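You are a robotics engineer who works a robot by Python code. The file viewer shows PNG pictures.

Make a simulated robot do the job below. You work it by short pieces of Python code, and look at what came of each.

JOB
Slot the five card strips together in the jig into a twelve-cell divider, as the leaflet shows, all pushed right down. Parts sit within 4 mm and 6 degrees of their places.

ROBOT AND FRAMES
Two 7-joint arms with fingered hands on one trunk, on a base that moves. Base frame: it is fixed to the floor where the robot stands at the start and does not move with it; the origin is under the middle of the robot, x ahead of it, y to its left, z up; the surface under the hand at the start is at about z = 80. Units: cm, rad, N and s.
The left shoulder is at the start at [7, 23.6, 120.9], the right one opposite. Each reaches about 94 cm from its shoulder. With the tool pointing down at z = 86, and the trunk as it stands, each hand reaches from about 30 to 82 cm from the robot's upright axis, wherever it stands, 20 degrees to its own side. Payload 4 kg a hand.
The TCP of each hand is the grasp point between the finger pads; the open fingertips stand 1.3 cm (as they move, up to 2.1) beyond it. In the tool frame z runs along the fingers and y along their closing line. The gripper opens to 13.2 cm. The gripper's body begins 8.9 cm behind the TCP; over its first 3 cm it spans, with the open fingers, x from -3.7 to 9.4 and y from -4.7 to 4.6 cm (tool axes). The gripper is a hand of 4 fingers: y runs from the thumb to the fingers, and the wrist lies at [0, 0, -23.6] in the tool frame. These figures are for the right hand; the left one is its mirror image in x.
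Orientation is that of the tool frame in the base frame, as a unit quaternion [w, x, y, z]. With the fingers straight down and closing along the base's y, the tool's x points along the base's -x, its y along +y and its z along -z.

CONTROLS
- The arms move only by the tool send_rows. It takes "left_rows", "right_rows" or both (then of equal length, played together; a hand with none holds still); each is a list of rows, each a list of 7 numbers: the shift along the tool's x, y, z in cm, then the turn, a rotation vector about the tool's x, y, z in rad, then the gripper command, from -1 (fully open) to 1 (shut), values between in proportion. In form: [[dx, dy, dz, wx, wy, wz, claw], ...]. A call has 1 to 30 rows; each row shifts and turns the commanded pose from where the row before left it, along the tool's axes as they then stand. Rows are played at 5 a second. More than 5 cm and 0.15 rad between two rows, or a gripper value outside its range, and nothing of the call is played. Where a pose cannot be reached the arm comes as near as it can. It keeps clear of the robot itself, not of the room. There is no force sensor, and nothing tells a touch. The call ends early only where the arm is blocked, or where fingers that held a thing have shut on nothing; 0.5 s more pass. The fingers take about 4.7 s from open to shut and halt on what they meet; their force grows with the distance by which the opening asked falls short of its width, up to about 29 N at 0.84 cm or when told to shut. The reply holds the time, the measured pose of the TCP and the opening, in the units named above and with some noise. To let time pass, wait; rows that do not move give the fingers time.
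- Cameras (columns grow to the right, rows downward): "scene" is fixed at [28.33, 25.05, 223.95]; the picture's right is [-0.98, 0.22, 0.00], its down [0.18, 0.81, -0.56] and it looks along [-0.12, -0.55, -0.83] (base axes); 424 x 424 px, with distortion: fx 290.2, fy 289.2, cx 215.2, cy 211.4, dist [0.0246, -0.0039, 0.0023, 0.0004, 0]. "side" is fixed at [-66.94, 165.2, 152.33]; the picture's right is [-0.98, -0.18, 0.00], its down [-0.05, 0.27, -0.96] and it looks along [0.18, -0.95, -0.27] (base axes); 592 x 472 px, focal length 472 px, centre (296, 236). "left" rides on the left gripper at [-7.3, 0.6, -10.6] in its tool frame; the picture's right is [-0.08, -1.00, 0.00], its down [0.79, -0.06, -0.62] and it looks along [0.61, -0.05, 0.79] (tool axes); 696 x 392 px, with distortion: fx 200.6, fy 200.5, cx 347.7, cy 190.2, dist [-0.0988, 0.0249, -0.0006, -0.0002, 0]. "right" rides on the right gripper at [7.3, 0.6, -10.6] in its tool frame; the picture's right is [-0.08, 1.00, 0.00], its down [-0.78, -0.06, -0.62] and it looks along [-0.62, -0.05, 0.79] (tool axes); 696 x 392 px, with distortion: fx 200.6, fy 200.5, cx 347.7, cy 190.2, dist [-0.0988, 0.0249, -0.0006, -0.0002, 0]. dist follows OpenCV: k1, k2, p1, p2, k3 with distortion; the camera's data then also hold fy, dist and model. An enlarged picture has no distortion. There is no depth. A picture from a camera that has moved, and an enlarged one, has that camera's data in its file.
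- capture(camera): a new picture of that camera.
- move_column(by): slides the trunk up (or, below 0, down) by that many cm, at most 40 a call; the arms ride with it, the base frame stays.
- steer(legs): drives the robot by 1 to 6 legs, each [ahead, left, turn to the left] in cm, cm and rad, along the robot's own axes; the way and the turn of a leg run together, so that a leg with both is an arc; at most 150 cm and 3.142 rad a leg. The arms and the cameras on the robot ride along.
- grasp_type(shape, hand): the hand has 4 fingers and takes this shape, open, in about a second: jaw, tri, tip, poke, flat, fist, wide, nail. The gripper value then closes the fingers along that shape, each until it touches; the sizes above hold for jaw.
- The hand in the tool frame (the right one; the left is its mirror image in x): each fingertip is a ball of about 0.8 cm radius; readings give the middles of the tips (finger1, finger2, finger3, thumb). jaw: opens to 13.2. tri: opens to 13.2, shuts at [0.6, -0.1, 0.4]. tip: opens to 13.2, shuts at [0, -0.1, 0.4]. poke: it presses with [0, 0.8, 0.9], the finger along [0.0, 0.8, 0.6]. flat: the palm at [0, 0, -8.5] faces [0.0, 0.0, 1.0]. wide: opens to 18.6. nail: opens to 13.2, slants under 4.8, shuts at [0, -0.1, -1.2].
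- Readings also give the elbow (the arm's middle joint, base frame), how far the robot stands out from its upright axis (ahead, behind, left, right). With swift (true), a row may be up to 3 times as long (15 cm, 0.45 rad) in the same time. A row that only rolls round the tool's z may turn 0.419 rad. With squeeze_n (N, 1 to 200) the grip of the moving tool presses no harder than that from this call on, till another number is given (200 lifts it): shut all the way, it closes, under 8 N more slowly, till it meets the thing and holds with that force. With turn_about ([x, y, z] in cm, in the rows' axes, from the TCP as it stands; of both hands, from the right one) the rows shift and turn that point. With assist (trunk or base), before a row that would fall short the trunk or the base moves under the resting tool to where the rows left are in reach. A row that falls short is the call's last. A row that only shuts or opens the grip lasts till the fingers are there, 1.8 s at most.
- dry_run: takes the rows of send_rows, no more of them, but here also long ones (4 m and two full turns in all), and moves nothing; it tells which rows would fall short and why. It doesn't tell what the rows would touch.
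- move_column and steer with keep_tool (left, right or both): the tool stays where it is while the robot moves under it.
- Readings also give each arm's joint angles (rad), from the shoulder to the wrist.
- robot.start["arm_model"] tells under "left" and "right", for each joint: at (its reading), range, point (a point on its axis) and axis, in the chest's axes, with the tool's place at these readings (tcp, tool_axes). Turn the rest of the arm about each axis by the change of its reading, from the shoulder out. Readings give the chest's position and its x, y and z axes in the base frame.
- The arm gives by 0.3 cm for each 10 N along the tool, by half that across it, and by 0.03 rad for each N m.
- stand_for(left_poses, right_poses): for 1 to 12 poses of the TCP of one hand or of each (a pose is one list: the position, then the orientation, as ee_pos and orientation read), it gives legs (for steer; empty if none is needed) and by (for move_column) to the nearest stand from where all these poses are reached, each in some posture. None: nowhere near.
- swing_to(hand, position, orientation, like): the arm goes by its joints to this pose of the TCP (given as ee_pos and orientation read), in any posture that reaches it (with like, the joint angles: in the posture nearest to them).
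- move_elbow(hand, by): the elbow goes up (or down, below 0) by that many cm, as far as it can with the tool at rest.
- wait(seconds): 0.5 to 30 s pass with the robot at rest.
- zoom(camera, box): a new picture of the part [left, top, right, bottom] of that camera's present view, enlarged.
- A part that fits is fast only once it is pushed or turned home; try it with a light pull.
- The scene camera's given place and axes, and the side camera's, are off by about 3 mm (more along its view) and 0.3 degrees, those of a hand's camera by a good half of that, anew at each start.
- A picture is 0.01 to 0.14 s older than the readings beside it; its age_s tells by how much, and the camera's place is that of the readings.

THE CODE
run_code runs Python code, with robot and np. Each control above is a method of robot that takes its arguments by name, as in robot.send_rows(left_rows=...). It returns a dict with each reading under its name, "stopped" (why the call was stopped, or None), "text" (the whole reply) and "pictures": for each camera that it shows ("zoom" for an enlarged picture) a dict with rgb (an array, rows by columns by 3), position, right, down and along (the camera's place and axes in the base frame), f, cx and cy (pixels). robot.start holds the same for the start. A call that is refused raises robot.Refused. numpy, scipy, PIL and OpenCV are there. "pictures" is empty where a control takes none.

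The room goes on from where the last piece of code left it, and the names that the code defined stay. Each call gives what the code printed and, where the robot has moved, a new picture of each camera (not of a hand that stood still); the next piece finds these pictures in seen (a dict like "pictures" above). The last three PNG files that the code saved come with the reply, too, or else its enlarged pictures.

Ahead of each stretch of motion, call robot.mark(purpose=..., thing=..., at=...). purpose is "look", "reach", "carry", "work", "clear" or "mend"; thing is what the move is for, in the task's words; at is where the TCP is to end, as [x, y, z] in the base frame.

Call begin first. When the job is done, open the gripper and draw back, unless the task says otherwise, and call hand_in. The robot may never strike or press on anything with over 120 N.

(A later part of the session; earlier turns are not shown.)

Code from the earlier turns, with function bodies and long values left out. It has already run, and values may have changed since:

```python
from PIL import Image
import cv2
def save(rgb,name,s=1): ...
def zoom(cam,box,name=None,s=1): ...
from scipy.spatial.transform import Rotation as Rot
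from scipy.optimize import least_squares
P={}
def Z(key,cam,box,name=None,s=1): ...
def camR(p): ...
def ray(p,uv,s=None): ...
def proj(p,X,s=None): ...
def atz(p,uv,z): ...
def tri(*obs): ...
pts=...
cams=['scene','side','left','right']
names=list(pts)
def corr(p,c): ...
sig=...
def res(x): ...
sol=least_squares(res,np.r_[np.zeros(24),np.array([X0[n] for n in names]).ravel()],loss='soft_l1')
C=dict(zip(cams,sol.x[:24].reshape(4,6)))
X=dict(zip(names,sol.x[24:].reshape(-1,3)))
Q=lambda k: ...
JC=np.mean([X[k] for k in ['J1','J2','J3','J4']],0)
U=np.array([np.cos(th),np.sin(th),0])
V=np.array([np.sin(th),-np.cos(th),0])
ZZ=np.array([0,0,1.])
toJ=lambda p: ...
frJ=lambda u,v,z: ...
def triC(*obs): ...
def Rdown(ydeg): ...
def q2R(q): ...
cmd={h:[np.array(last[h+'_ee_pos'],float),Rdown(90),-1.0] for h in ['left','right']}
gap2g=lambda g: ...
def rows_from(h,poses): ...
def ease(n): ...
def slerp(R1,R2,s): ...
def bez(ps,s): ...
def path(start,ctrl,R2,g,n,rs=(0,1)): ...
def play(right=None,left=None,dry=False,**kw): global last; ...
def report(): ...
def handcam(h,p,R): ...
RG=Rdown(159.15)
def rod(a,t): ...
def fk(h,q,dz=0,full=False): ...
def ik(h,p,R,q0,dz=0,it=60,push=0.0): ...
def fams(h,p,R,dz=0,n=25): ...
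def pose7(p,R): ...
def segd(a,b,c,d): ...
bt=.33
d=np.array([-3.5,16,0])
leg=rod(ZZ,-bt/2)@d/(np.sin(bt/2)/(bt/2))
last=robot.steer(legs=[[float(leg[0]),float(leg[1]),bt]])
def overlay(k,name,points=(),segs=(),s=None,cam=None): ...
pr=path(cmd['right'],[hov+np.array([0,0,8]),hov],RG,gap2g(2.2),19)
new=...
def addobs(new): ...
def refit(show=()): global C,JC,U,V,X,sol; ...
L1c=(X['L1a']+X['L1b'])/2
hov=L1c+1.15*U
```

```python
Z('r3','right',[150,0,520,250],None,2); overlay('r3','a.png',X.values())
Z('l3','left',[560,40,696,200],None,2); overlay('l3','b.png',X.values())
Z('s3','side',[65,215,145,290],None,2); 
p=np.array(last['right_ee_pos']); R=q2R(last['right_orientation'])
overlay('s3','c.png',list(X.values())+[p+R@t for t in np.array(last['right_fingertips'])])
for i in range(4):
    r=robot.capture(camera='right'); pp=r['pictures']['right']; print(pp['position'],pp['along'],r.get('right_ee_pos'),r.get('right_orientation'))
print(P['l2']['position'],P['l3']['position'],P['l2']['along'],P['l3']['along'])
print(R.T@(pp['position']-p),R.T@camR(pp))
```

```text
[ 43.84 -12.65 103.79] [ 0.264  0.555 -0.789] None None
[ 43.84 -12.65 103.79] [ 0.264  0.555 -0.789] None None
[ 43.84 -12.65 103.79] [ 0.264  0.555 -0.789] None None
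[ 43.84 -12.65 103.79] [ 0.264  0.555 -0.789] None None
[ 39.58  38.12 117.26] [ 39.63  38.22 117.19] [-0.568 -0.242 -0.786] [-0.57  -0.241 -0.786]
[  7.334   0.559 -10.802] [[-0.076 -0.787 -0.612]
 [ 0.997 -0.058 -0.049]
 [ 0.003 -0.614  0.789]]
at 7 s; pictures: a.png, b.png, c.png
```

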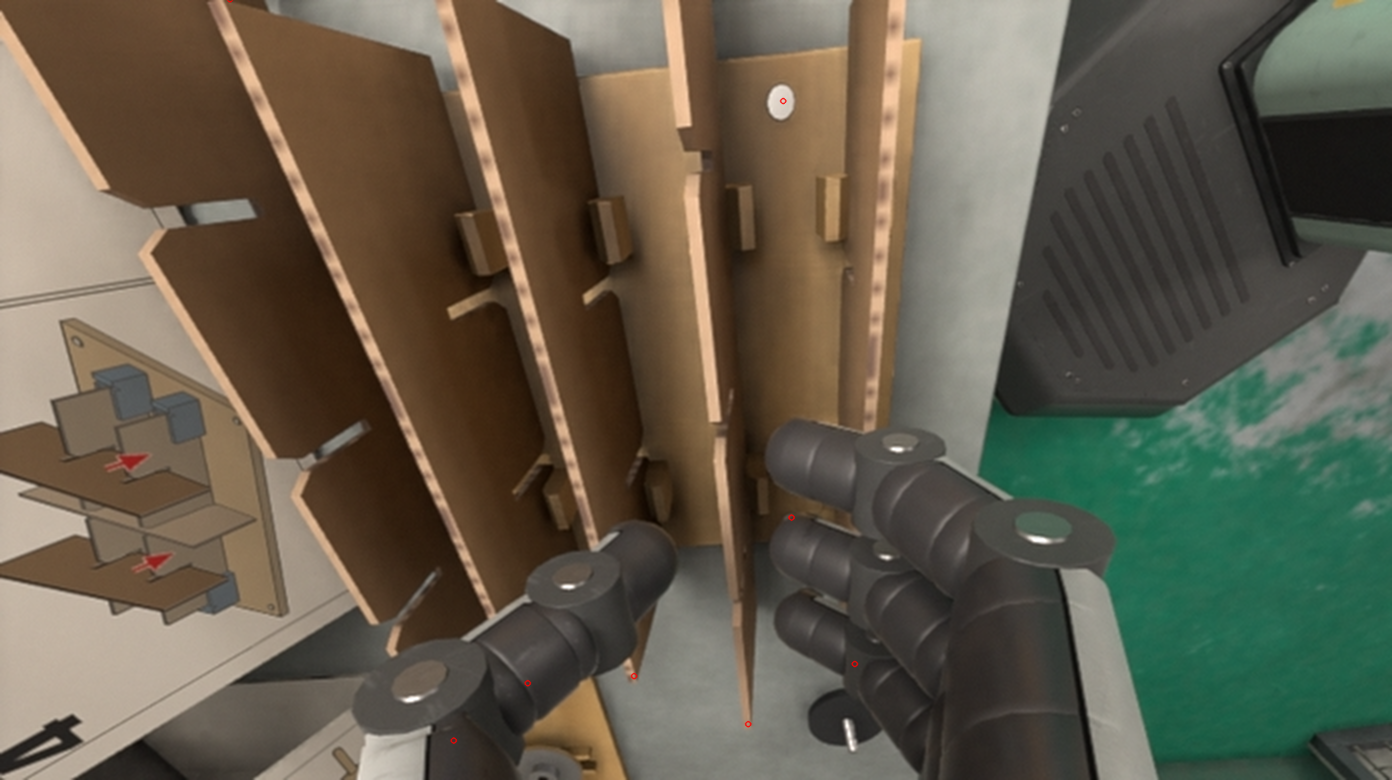

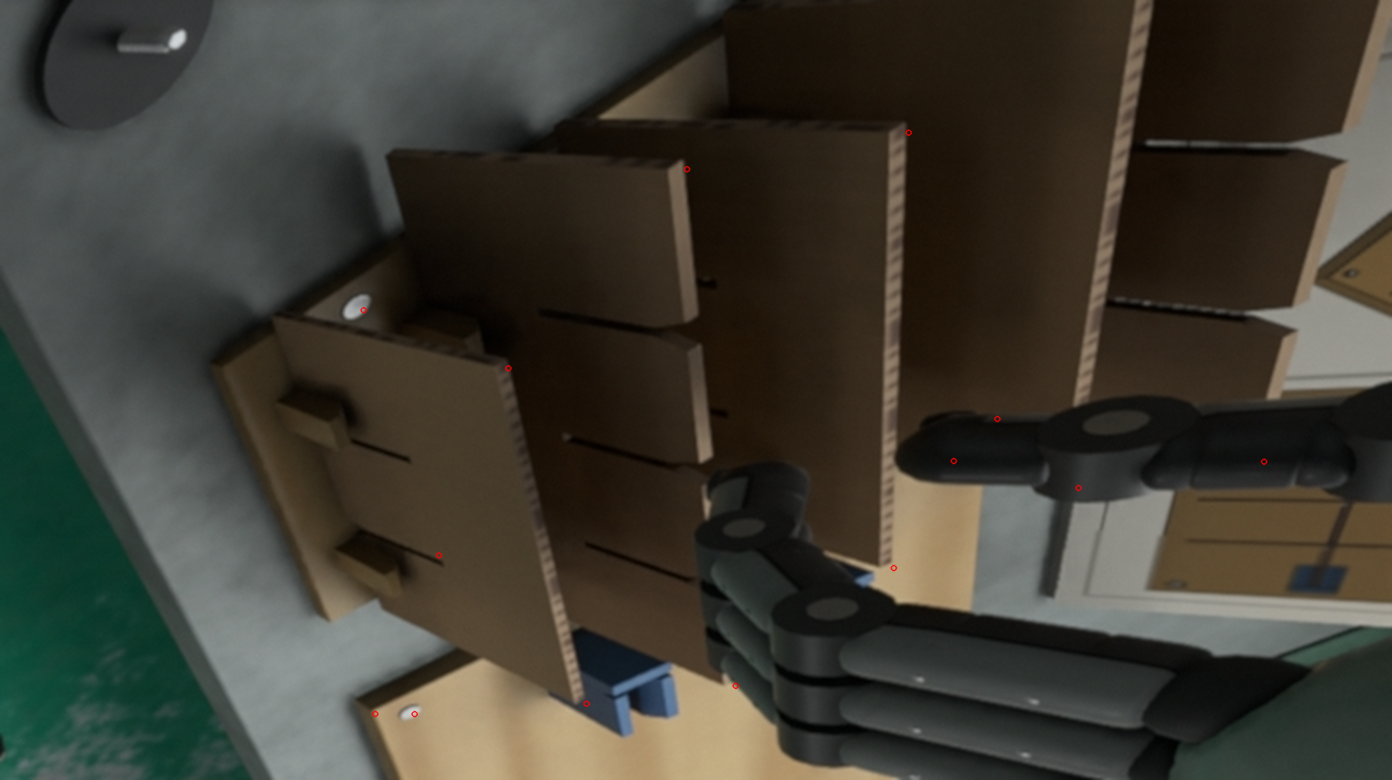

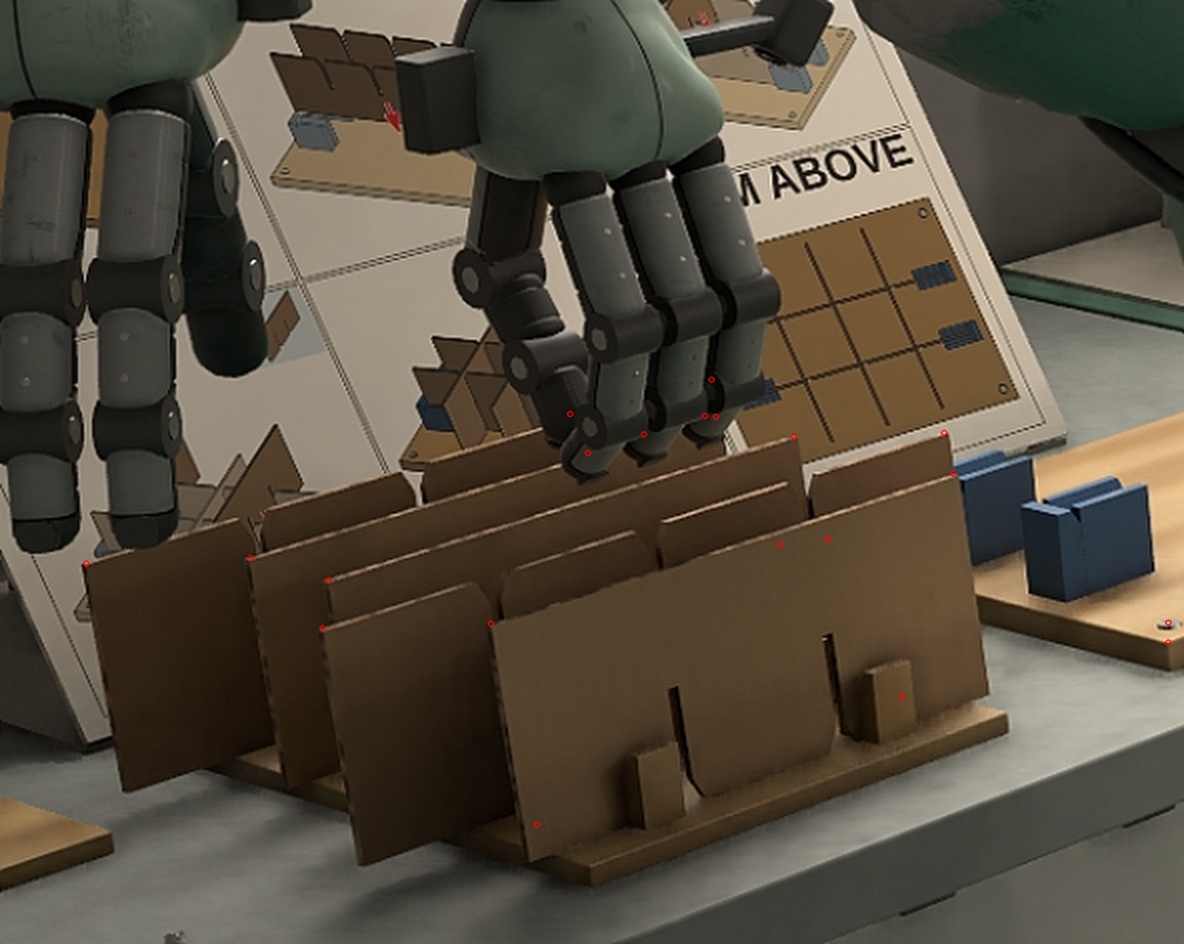

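```python
addobs({'r3':{'R1':(781,102.5),'L1a':(747,725),'S2a':(634,678)},'l3':{'R2':(357,307),'J2':(410,712),'S1a':(503,364),'L1a':(677,164),'S2a':(898,126),'S1b':(578,701),'S2b':(886,566)}})
view={k:(p['cam']+str(np.round(p['position'],2))) for k,p in P.items()}
used=sorted({view[k] for n in names for k,_ in pts[n] if P[k]['cam'] in('left','right')})
def world(w):
    jx,jy,jt,a,b,rx,ry,rt,pit,ll,ls,H,z0=w[:13]; W={}
    fr=lambda x,y,t,u,v,z: np.array([x+u*np.cos(t)+v*np.sin(t),y+u*np.sin(t)-v*np.cos(t),z])
    for i,(su,sv) in enumerate([(1,1),(1,-1),(-1,1),(-1,-1)]):
        W['J%d'%(i+1)]=fr(jx,jy,jt,su*a,sv*b,z0+.06); W['C%d'%(i+1)]=fr(jx,jy,jt,su*(a+w[13]),sv*(b+w[13]),z0)
    for i,s in enumerate(['S1','L1','S2','S3','L2']):
        l=ll if s[0]=='L' else ls
        W[s+'a']=fr(rx,ry,rt,l/2,(i-2)*pit+w[17+i],H); W[s+'b']=fr(rx,ry,rt,-l/2,(i-2)*pit+w[17+i],H)
    W['R1']=fr(rx,ry,rt,-w[14],w[15],w[16]); W['R2']=fr(rx,ry,rt,w[14],w[15],w[16])
    return W
def res2(x):
    W=world(x[:22]); Cc=dict(zip(cams,x[22:46].reshape(4,6))); D=dict(zip(used,x[46:].reshape(-1,6))); r=[]
    Qq={k:corr(p,Cc[p['cam']]+D.get(view[k],0)) for k,p in P.items()}
    for n in names:
        for k,uv in pts[n]: r+=list((proj(Qq[k],W[n])[0]-uv)/(0.7 if n[0] in 'JR' else 1.3))
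    for c in cams: r+=list(Cc[c]/sig[c])
    for v in used: r+=list(D[v]/[.08,.08,.08,.002,.002,.002])
    return np.r_[r,x[17:22]/.04]
x0=np.r_[39.5,-36.6,np.radians(69.1),13.2,9.2,50.6,-8.7,np.radians(69.1),4.2,24.8,18.5,88.7,81.15,1.2,7.4,-6.7,80.8,np.zeros(5),np.zeros(24+6*len(used))]
s2=least_squares(res2,x0,loss='soft_l1'); print(s2.cost,len(s2.fun)); print(s2.x[:22],np.degrees(s2.x[[2,7]]))
C=dict(zip(cams,s2.x[22:46].reshape(4,6))); DV=dict(zip(used,s2.x[46:].reshape(-1,6))); X=world(s2.x)
for c in cams: print(c,C[c][:3],C[c][3:]*57.3)
for c in used: print(c,DV[c][:3],DV[c][3:]*57.3)
vk=lambda k:P[k]['cam']+str(np.round(P[k]['position'],2))
Q=lambda k: corr(P[k],C[P[k]['cam']]+DV.get(vk(k),0))
JC=np.r_[s2.x[:2],0]; th=s2.x[2]; U=np.array([np.cos(th),np.sin(th),0]); V=np.array([np.sin(th),-np.cos(th),0])
for s in ['S1','L1','S2','S3','L2']: print(s,toJ((X[s+'a']+X[s+'b'])/2))
RM=camR({'right':[-.077,.997,0],'down':[-.785,-.06,-.616],'along':[-.614,-.048,.788]})
def TC(k):
    p=dict(P[k]); p['position']=np.array([7.3,.6,-10.62]); p['right'],p['down'],p['along']=RM.T; return corr(p,C['right'])
def atp(p,uv,ax,val):
    o,d=ray(p,uv); return o+d*(val-o[ax])/d[ax]
t=TC('r3')
def toolpose(k):
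    q=Q(k); t=TC(k); R=camR(q)@camR(t).T; return q['position']-R@t['position'],R
tp,tR=toolpose('r3'); print('tool by cam',toJ(tp),np.degrees(Rot.from_matrix(RG.T@tR).as_rotvec()))
for nm,uv,x in [('fDIP',(899,442),3.3),('fPIP',(1043,527),3.4),('tDIP',(572,575),1.05),('tPIP',(419,680),1.15),('f1',(803,456),2.3),('f2',(803,550),0),('f3',(801,620),-2.3),('th',(640,558),0)]: print(nm,atp(t,uv,0,x))
print(proj(t,last['right_fingertips']))
for nm,uv,x in [('fDIP',(736,527),-3.3),('fPIP',(831,608),-3.4),('tDIP',(1116,423),-1.05),('th',(935,452),0)]:
    o,d=ray(Q('l3'),uv); o=tR.T@(o-tp); d=tR.T@d; print(nm,o+d*(x-o[0])/d[0])
```

```text
49.880565843730594 259
[ 39.487 -36.577   1.205  13.194   9.202  50.644  -8.638   1.206   4.191  24.75   18.513  88.758  81.186   1.227   7.38   -6.73   80.858  -0.006   0.012
  -0.001  -0.008   0.003] [69.032 69.088]
scene [ 0.004 -0.113  0.657] [ 0.166 -0.189 -0.132]
side [-0.087  0.153 -0.374] [ 0.044 -0.145 -0.042]
left [ 0.067 -0.032 -0.059] [ 0.031  0.057 -0.034]
right [ 0.186 -0.005 -0.183] [-0.015  0.024  0.067]
left[ 39.58  38.12 117.26] [-0.089 -0.014 -0.009] [-0.017 -0.036 -0.069]
left[ 39.63  38.22 117.19] [0.084 0.06  0.028] [ 0.025  0.053 -0.001]
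left[ 47.86   7.46 117.22] [ 0.016 -0.048 -0.025] [0.007 0.01  0.049]
right[ 42.47 -32.11 118.49] [ 0.02  -0.045 -0.003] [0.023 0.044 0.085]
right[ 43.84 -12.65 103.79] [ 0.009 -0.018  0.011] [ 0.013 -0.001  0.027]
right[ 46.92  -0.91 118.48] [-0.001  0.078 -0.025] [-0.045 -0.031 -0.082]
S1 [30.074 -7.966 88.758]
L1 [30.078 -3.757 88.758]
S2 [30.082  0.42  88.758]
S3 [30.086  4.604 88.758]
L2 [30.09   8.806 88.758]
tool by cam [31.171 -3.905 93.134] [-0.124  0.114  0.313]
fDIP [ 3.3    3.29  -1.603]
fPIP [ 3.4    4.368 -4.664]
tDIP [ 1.05  -2.92  -1.699]
tPIP [ 1.15  -4.744 -4.484]
f1 [2.3   1.841 0.286]
f2 [0.    1.827 0.21 ]
f3 [-2.3    1.786  0.389]
th [ 0.    -2.014  0.319]
[[802.094 451.415]
 [801.637 546.381]
 [805.011 617.505]
 [635.532 555.463]]
fDIP [-3.3    3.559 -0.788]
fPIP [-3.4    4.671 -4.087]
tDIP [-1.05  -3.014 -1.297]
th [ 0.    -1.876  0.812]
at 7 s; pictures: none, as the robot has not moved
```

```python
cmd['right'][0]=frJ(31.25,-3.91,93.03); cmd['right'][1]=RG@Rot.from_rotvec(np.radians([-.19,.03,.32])).as_matrix()
RG=Rdown(159.07)
g=frJ(31.23,-3.80,88.15)
robot.mark(purpose='reach',thing='first long card strip',at=g.tolist())
ps=path(cmd['right'],[g+2*ZZ,g],RG,gap2g(1.3),7); ps+=[(g,RG,1.0)]
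play(ps,squeeze_n=18)
Z('r4','right',[230,0,470,290],'a.png',2); Z('l4','left',[560,40,696,200],'b.png',2); Z('s4','side',[65,215,145,290],'c.png',2);
```

```text
right_rows 8 max step 1.04 0.001
t 9.4 stopped None
J pos [31.166 -4.036 88.23 ] cmd [31.23 -3.8  88.15] rot err deg (tool) [ 0.094  0.065 -0.313]
gap 0.03 tips [[2.33, 0.76, 0.41], [-0.03, 0.68, 0.42], [-2.29, 0.68, 0.53], [-0.05, -0.82, 0.24]]
joints [-0.632, 2.208, 0.264, 2.192, -0.911, 0.154, 0.08] elbow [33.56, -25.24, 136.21] chest [-3.07, 15.9, 120.84]
at 9 s; pictures: scene, right, side, a.png, b.png, c.png
```

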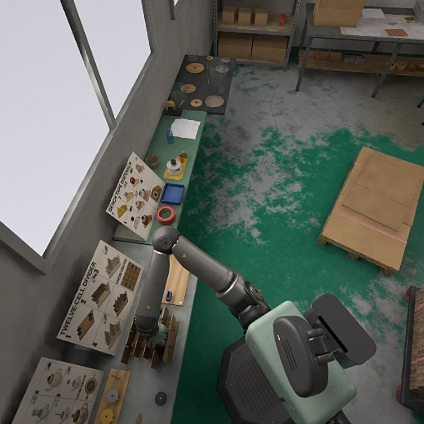

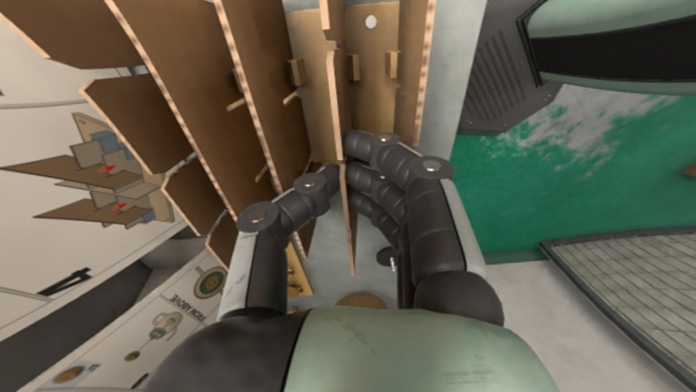

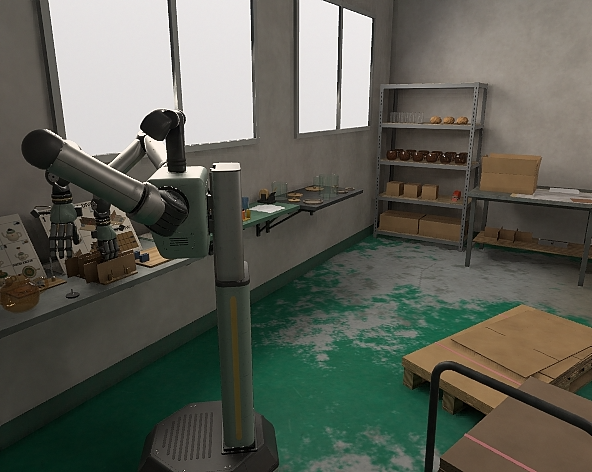

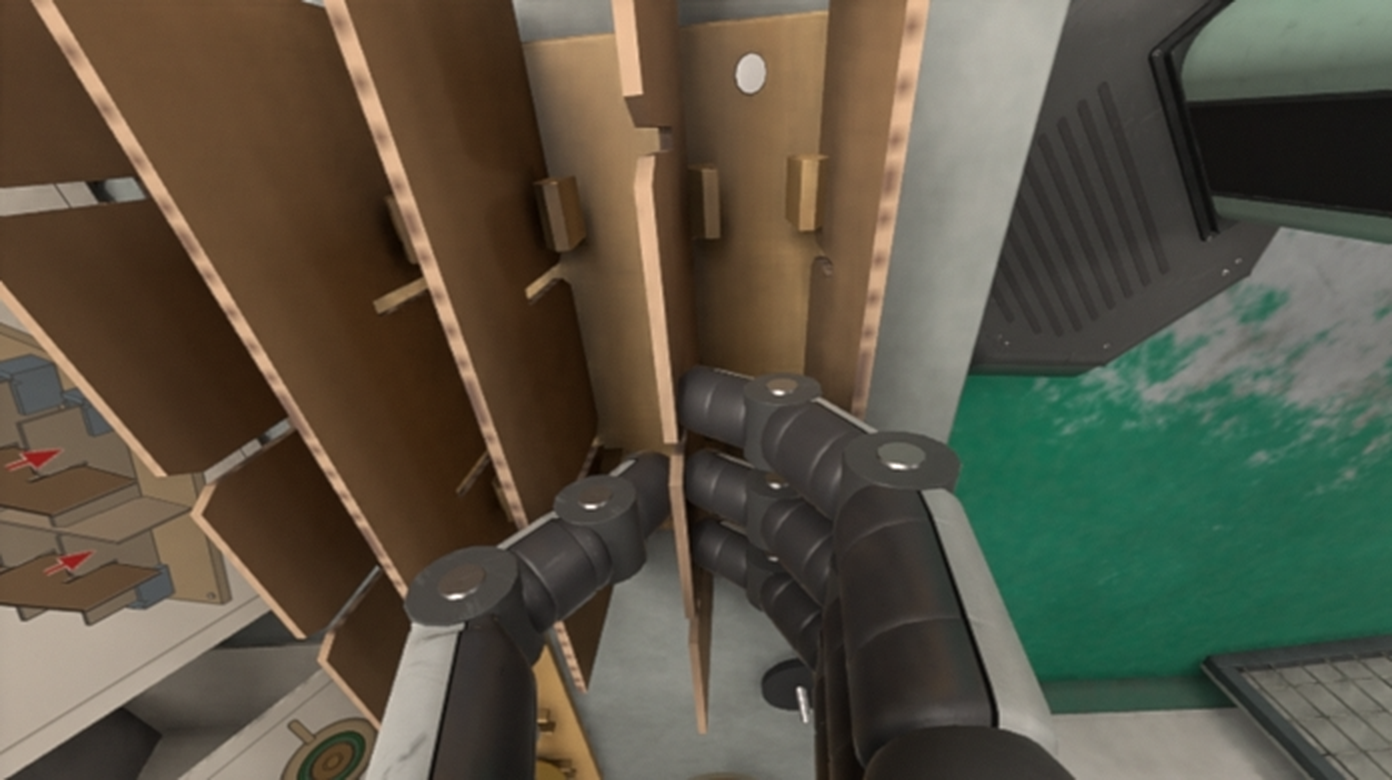

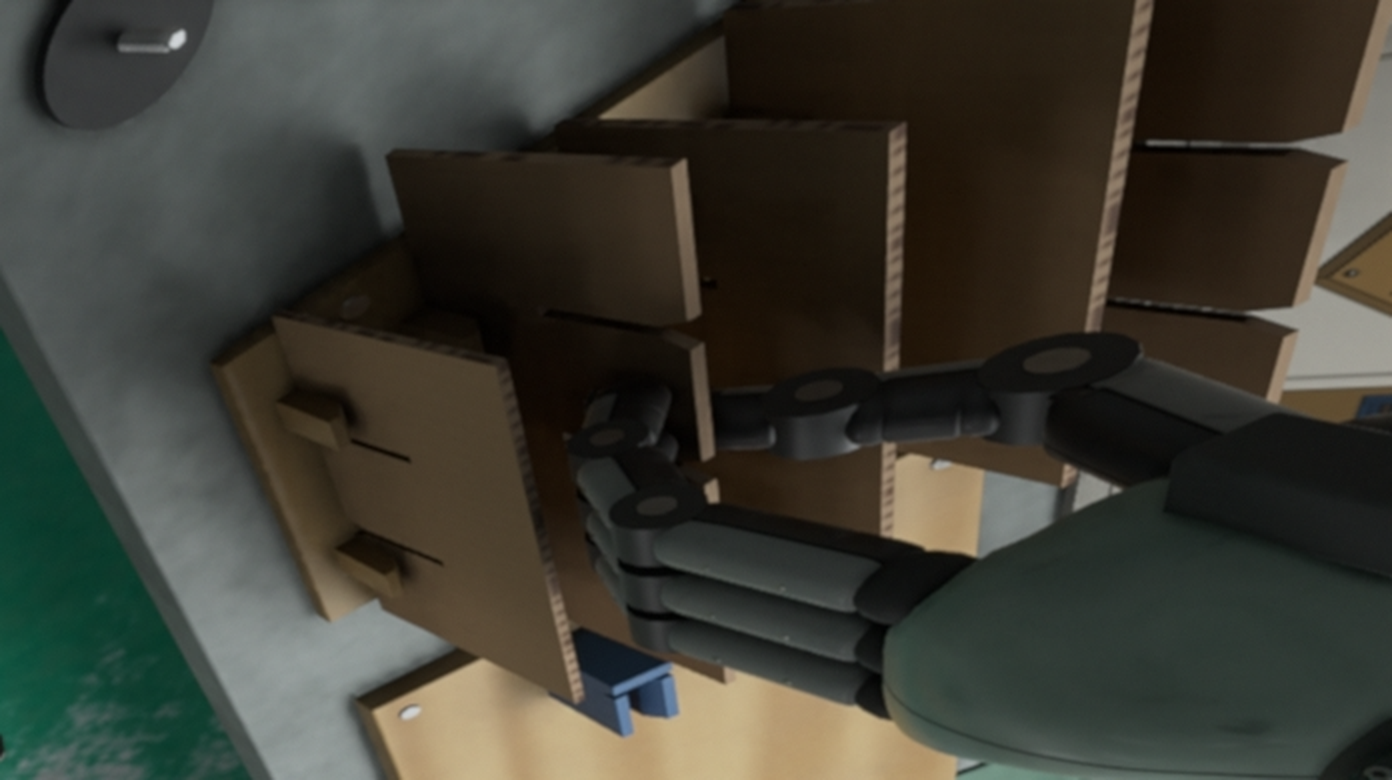

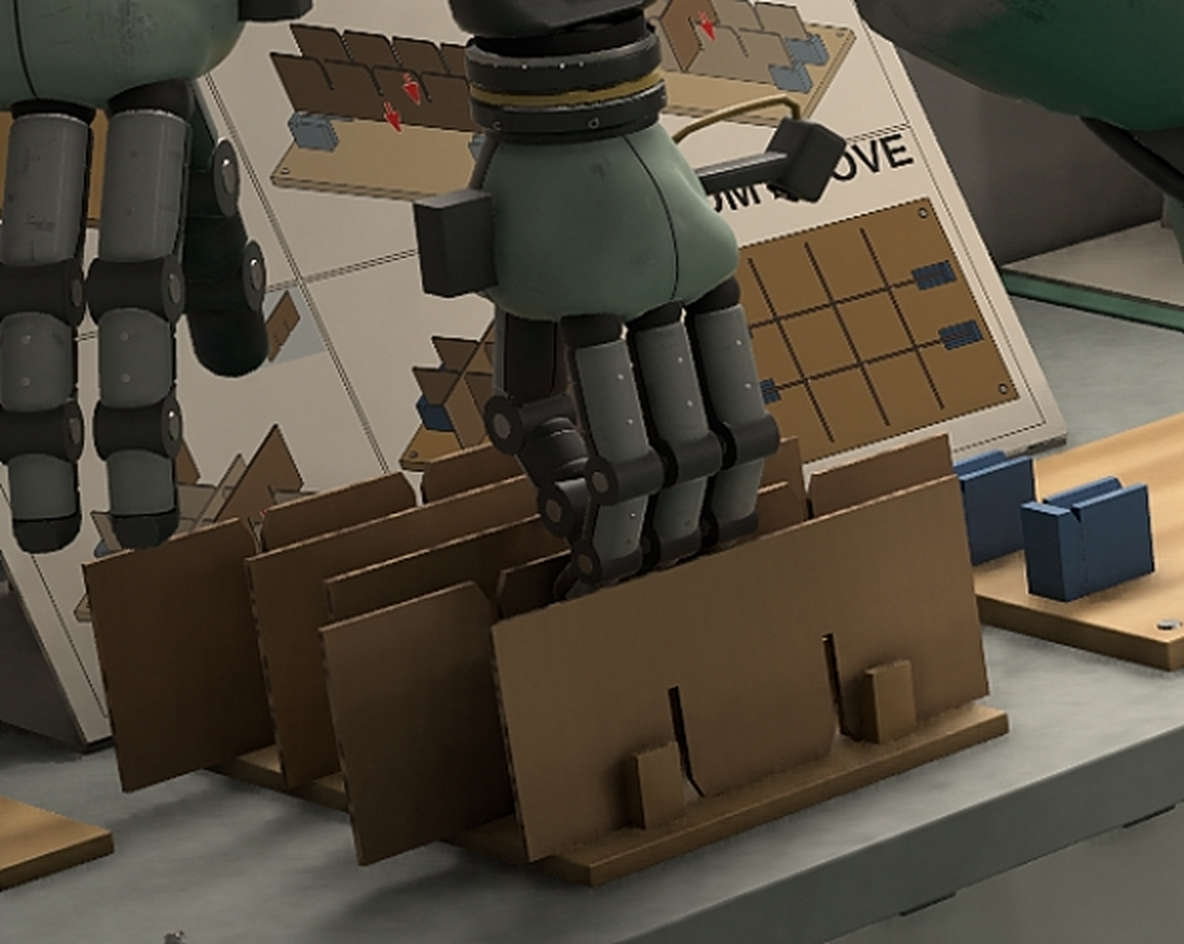

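```python
def poly(start,wps,R2,g,n,rad=3.0,rs=(0,1),gfun=None):
    ps=[np.array(start[0],float)]+[np.array(w,float) for w in wps]; pp=[ps[0]]
    rads=rad if hasattr(rad,'__len__') else [rad]*(len(ps)-2)
    for i in range(1,len(ps)-1):
        a,b,c=ps[i-1],ps[i],ps[i+1]; la,lc=np.linalg.norm(b-a),np.linalg.norm(c-b)
        ra=min(rads[i-1],la*(1 if i==1 else .5)); rc=min(rads[i-1]*1.5,lc*(1 if i==len(ps)-2 else .5))
        pp+=[bez([b+(a-b)/la*ra,b,b+(c-b)/lc*rc],s) for s in np.linspace(0,1,30)]
    pp=np.array(pp+[ps[-1]]); d=np.diff(pp,axis=0)*[1,1,2.0]
    L=np.r_[0,np.cumsum(np.linalg.norm(d,axis=1))]; out=[]
    es=ease(n)
    for i,e in enumerate(es):
        t=(i+1)/n; r=np.clip((t-rs[0])/(rs[1]-rs[0]),0,1); r=.5*r+.5*r*r*(3-2*r)
        out.append((np.array([np.interp(e*L[-1],L,pp[:,j]) for j in range(3)]),slerp(start[1],R2,r),g if gfun is None else gfun(t)))
    return out
def showp(ps):
    for p,R,g in ps: print(toJ(p).round(2),round(np.degrees(np.arctan2(R[1,1],R[0,1])),1),round(g,2))
robot.mark(purpose='carry',thing='first long card strip',at=frJ(1.15,-3.15,88.55).tolist())
c=toJ(cmd['right'][0])
ps=poly(cmd['right'],[frJ(c[0],c[1],94.8),frJ(1.2,-3.05,94.6),frJ(1.2,-3.05,93.6)],RG,1.0,20,rad=[3,3])
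play(ps)
Z('r5','right',[200,0,470,290],'a.png',2); Z('l5','left',[570,140,696,260],'b.png',2); Z('c5','scene',[132,240,203,311],'c.png',2.4);
```

```text
right_rows 20 max step 3.17 0.0
t 13.9 stopped None
J pos [ 1.254 -3.036 93.68 ] cmd [ 1.2  -3.05 93.6 ] rot err deg (tool) [ 0.189  0.13  -0.313]
gap 0.03 tips [[2.25, 0.65, 0.53], [-0.03, 0.68, 0.42], [-2.32, 0.74, 0.52], [-0.05, -0.82, 0.24]]
joints [0.515, 2.276, -1.035, 2.086, -0.937, 0.335, -0.777] elbow [11.79, -33.35, 139.46] chest [-3.23, 15.76, 120.79]
at 14 s; pictures: scene, right, side, a.png, b.png, c.png
```

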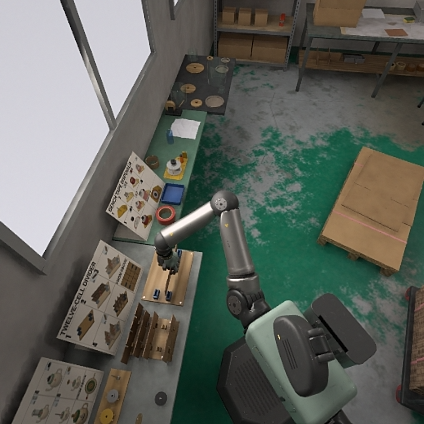

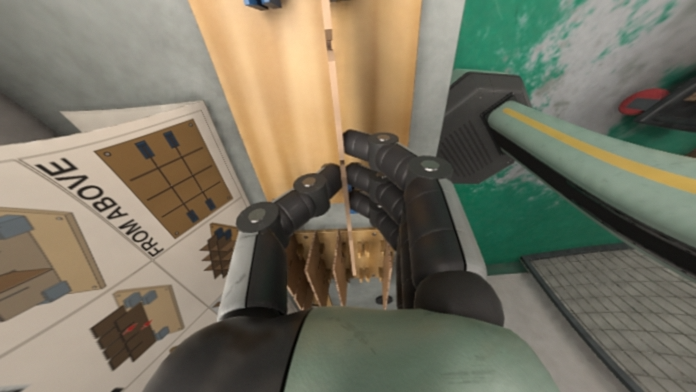

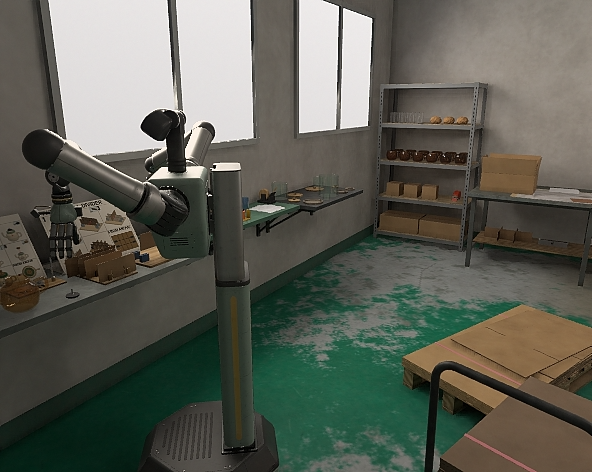

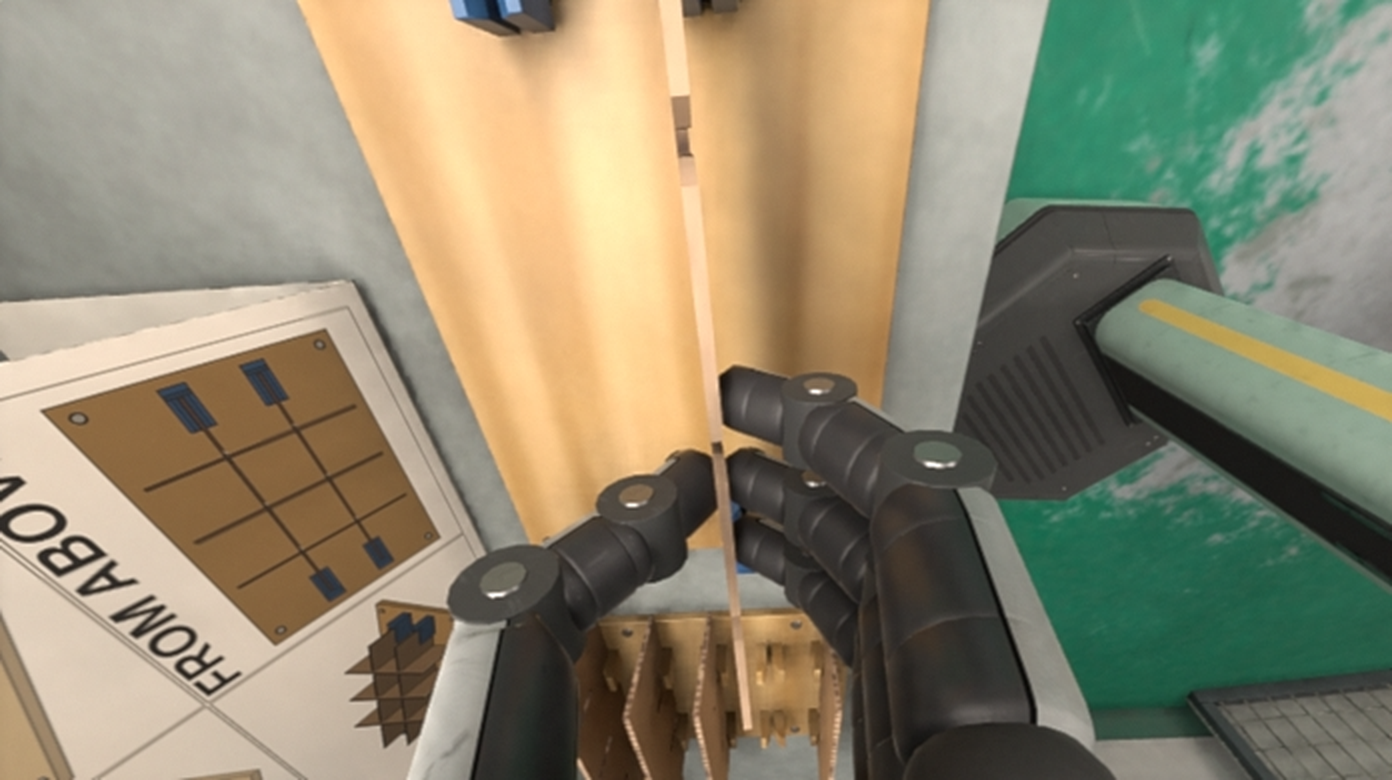

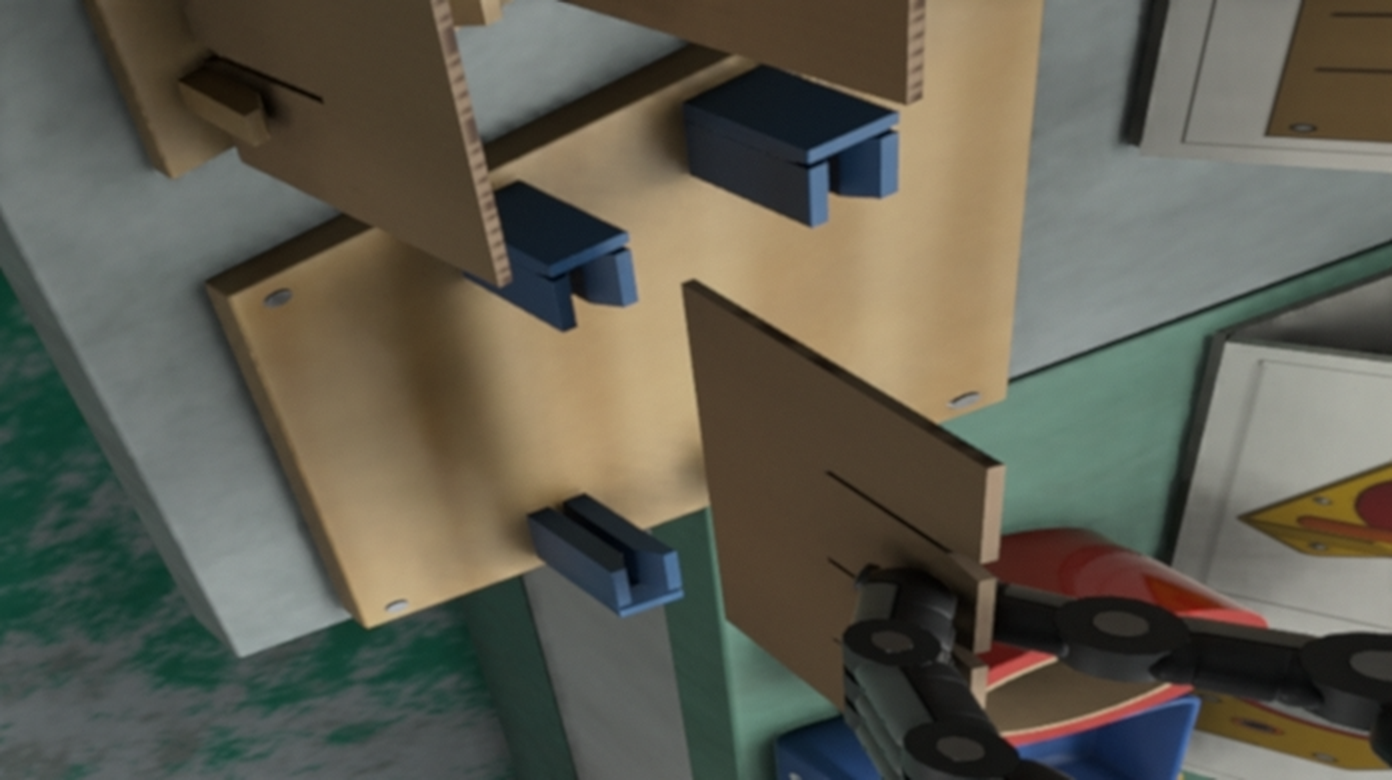

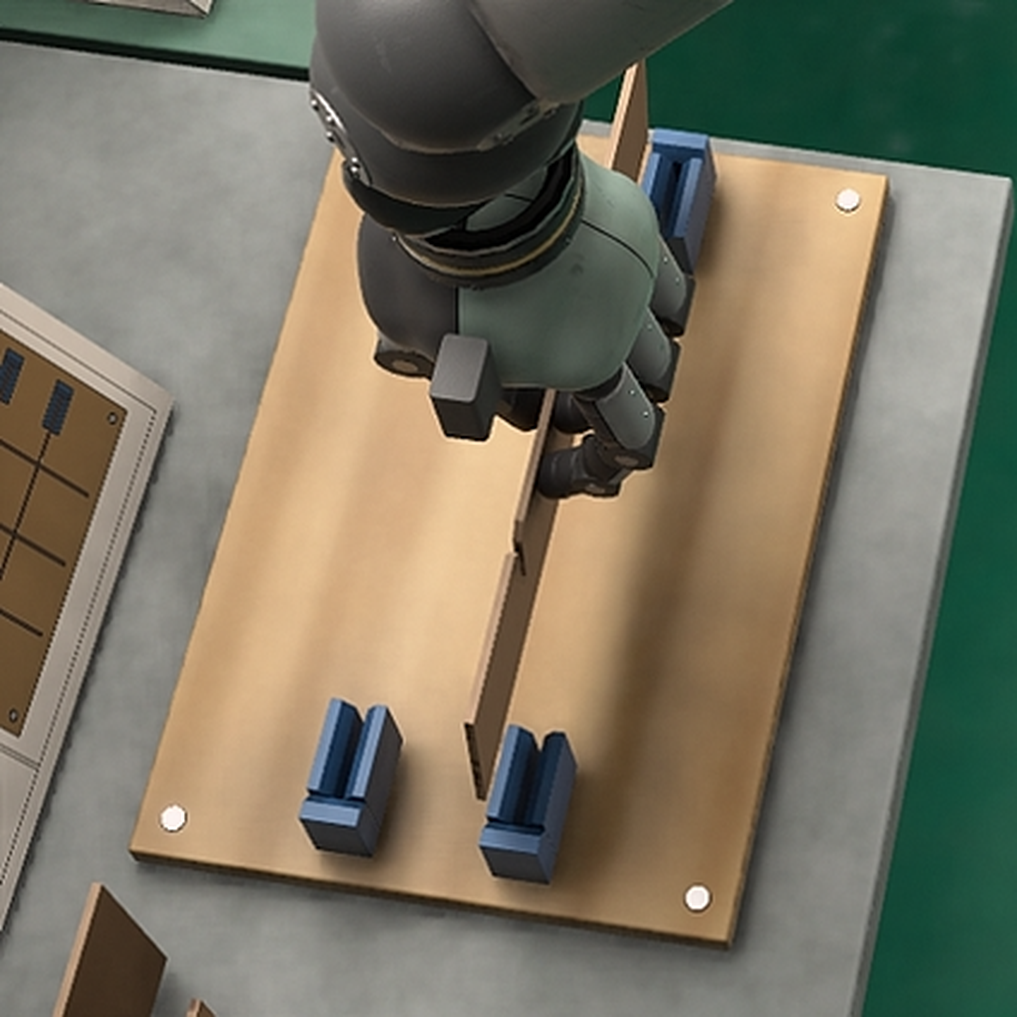

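```python
LL,LS,HH,TH,PITCH=24.75,18.5,8.0,0.38,6.25
def fixcam(k,obs):
    p=P[k]; Wp=[X[n] if isinstance(n,str) else frJ(*n) for n,_ in obs]; uv=np.array([o[1] for o in obs])
    f=lambda d: np.r_[(proj(corr(p,C[p['cam']]+d),Wp)-uv).ravel(),d/[.08,.08,.08,.002,.002,.002]]
    s=least_squares(f,np.zeros(6),loss='soft_l1'); DV[vk(k)]=s.x
    print(k,'cam',s.x[:3],s.x[3:]*57.3,'res',s.fun[:-6].round(1))
def stripR(deg): return rod(ZZ,th+np.radians(deg))
def fitstrip(obs,p0,R0,lines=(),L=LL):
    def f(x):
        R=R0@Rot.from_rotvec(x[3:]).as_matrix(); p=p0+x[:3]; r=[]
        for k,loc,uv in obs: r+=list(proj(Q(k),p+R@np.array(loc))[0]-uv)
        for k,a,b,uv in lines:
            A,B=proj(Q(k),[p+R@np.array(a),p+R@np.array(b)]); d=(B-A)/np.linalg.norm(B-A); w=np.array(uv)-A; r.append((d[0]*w[1]-d[1]*w[0])/1.5)
        return np.r_[r,x[3:]/.05]
    s=least_squares(f,np.zeros(6),loss='soft_l1'); p=p0+s.x[:3]; R=R0@Rot.from_rotvec(s.x[3:]).as_matrix()
    sd=np.sqrt(np.diag(np.linalg.inv(s.jac.T@s.jac)))
    print('bottom centre',toJ(p),'roll,pitch,yaw',np.degrees(s.x[3:]),'sd',sd[:3],np.degrees(sd[3:])); print('res',s.fun[:-3].round(1))
    print('corners',[toJ(p+R@np.array([a*L/2,0,c])).round(2).tolist() for c in (0,HH) for a in (1,-1)])
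    return p,R
def stripsegs(p,R,long=True):
    L=LL if long else LS; o=[]
    sl=[-PITCH,0,PITCH] if long else [-PITCH/2,PITCH/2]
    pr=[(-L/2,0),(-L/2,HH)]
    for s in sl: pr+=[(s-.7,HH),(s-.25,HH-.8),(s-.25,HH/2),(s+.25,HH/2),(s+.25,HH-.8),(s+.7,HH)]
    pr+=[(L/2,HH),(L/2,0),(-L/2,0)]
    for b in (-TH/2,TH/2):
        w=[p+R@np.array([a,b,c if long else HH-c]) for a,c in pr]; o+=list(zip(w,w[1:]))
    return o
for o in [[('right_h1',(764,170)),('scene_jig',(539,849)),('side_jig',(260,377))],[('right_h1',(717,297)),('scene_jig',(479,841)),('side_jig',(225,371))],[('right_h1',(563,84)),('scene_jig',(566,733)),('side_jig',(344,348))],[('right_jig',(87,37)),('scene_jig',(545,113)),('left_jig',(868,526))],[('right_jig',(98,123)),('scene_jig',(493,107)),('left_jig',(913,495))]]: print(triC(*o))
fixcam('l5',[('J2',(277,297)),('J4',(397,606)),('J3',(963,400)),('S1b',(505,283)),('S2b',(914,102)),('C4',(368,628)),('C3',(1005,399))])
for uv in [(796,625),(553,29),(738,10),(298,0),(520,520),(930,0),(884,400)]: print(uv,toJ(atz(Q('r5'),uv,81.19)))
print(toJ(X['R1']),toJ(X['C1']))
sp,sR=fitstrip([('l5',(LL/2,0,0),(689,283)),('l5',(LL/2,0,HH),(995,466)),('l5',(-LL/2,TH/2,0),(727,618)),('c5',(LL/2,0,HH),(468,724)),('c5',(LL/2,0,0),(482,798)),('c5',(-LL/2,0,HH),(636,62))],frJ(0,-3,86),stripR(0))
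for k,n in [('r5','a.png'),('l5','b.png'),('c5','c.png')]: overlay(k,n,X.values(),stripsegs(sp,sR))
```

```text
(array([13.396, -4.095, 84.518]), [0.06, 0.11, 0.06])
(array([13.425, -2.109, 84.454]), [0.08, 0.11, 0.07])
(array([ 9.311, -4.097, 84.525]), [0.03, 0.03, 0.0])
(array([-13.495,   2.123,  84.531]), [0.03, 0.03, 0.01])
(array([-13.532,   4.116,  84.407]), [0.05, 0.03, 0.03])
l5 cam [ 0.062  0.055 -0.031] [0.018 0.03  0.036] res [ 1.3  1.4 -0.8 -0.1  0.7  0.1  0.6  0.3 -0.5 -0.2 -0.5 -0.4 -0.2 -0.4]
(796, 625) [22.504 -6.449 81.19 ]
(553, 29) [-9.289  2.06  81.19 ]
(738, 10) [-9.283 -4.24  81.19 ]
(298, 0) [-10.583  10.297  81.19 ]
(520, 520) [11.516 10.346 81.19 ]
(930, 0) [ -9.051 -10.59   81.19 ]
(884, 400) [  5.192 -10.754  81.19 ]
[22.695 -6.301 80.858] [14.421 10.429 81.186]
bottom centre [ 0.123 -2.129 86.315] roll,pitch,yaw [-5.438  0.181  0.433] sd [0.026 0.046 0.028] [0.245 0.094 0.087]
res [ -2.   -3.    0.7   0.4   0.3  -0.1   0.6  -0.4  -0.7   2.4   0.6 -26.9]
corners [[12.5, -2.22, 86.27], [-12.25, -2.04, 86.36], [12.52, -2.98, 94.24], [-12.23, -2.8, 94.32]]
at 14 s; pictures: a.png, b.png, c.png
```

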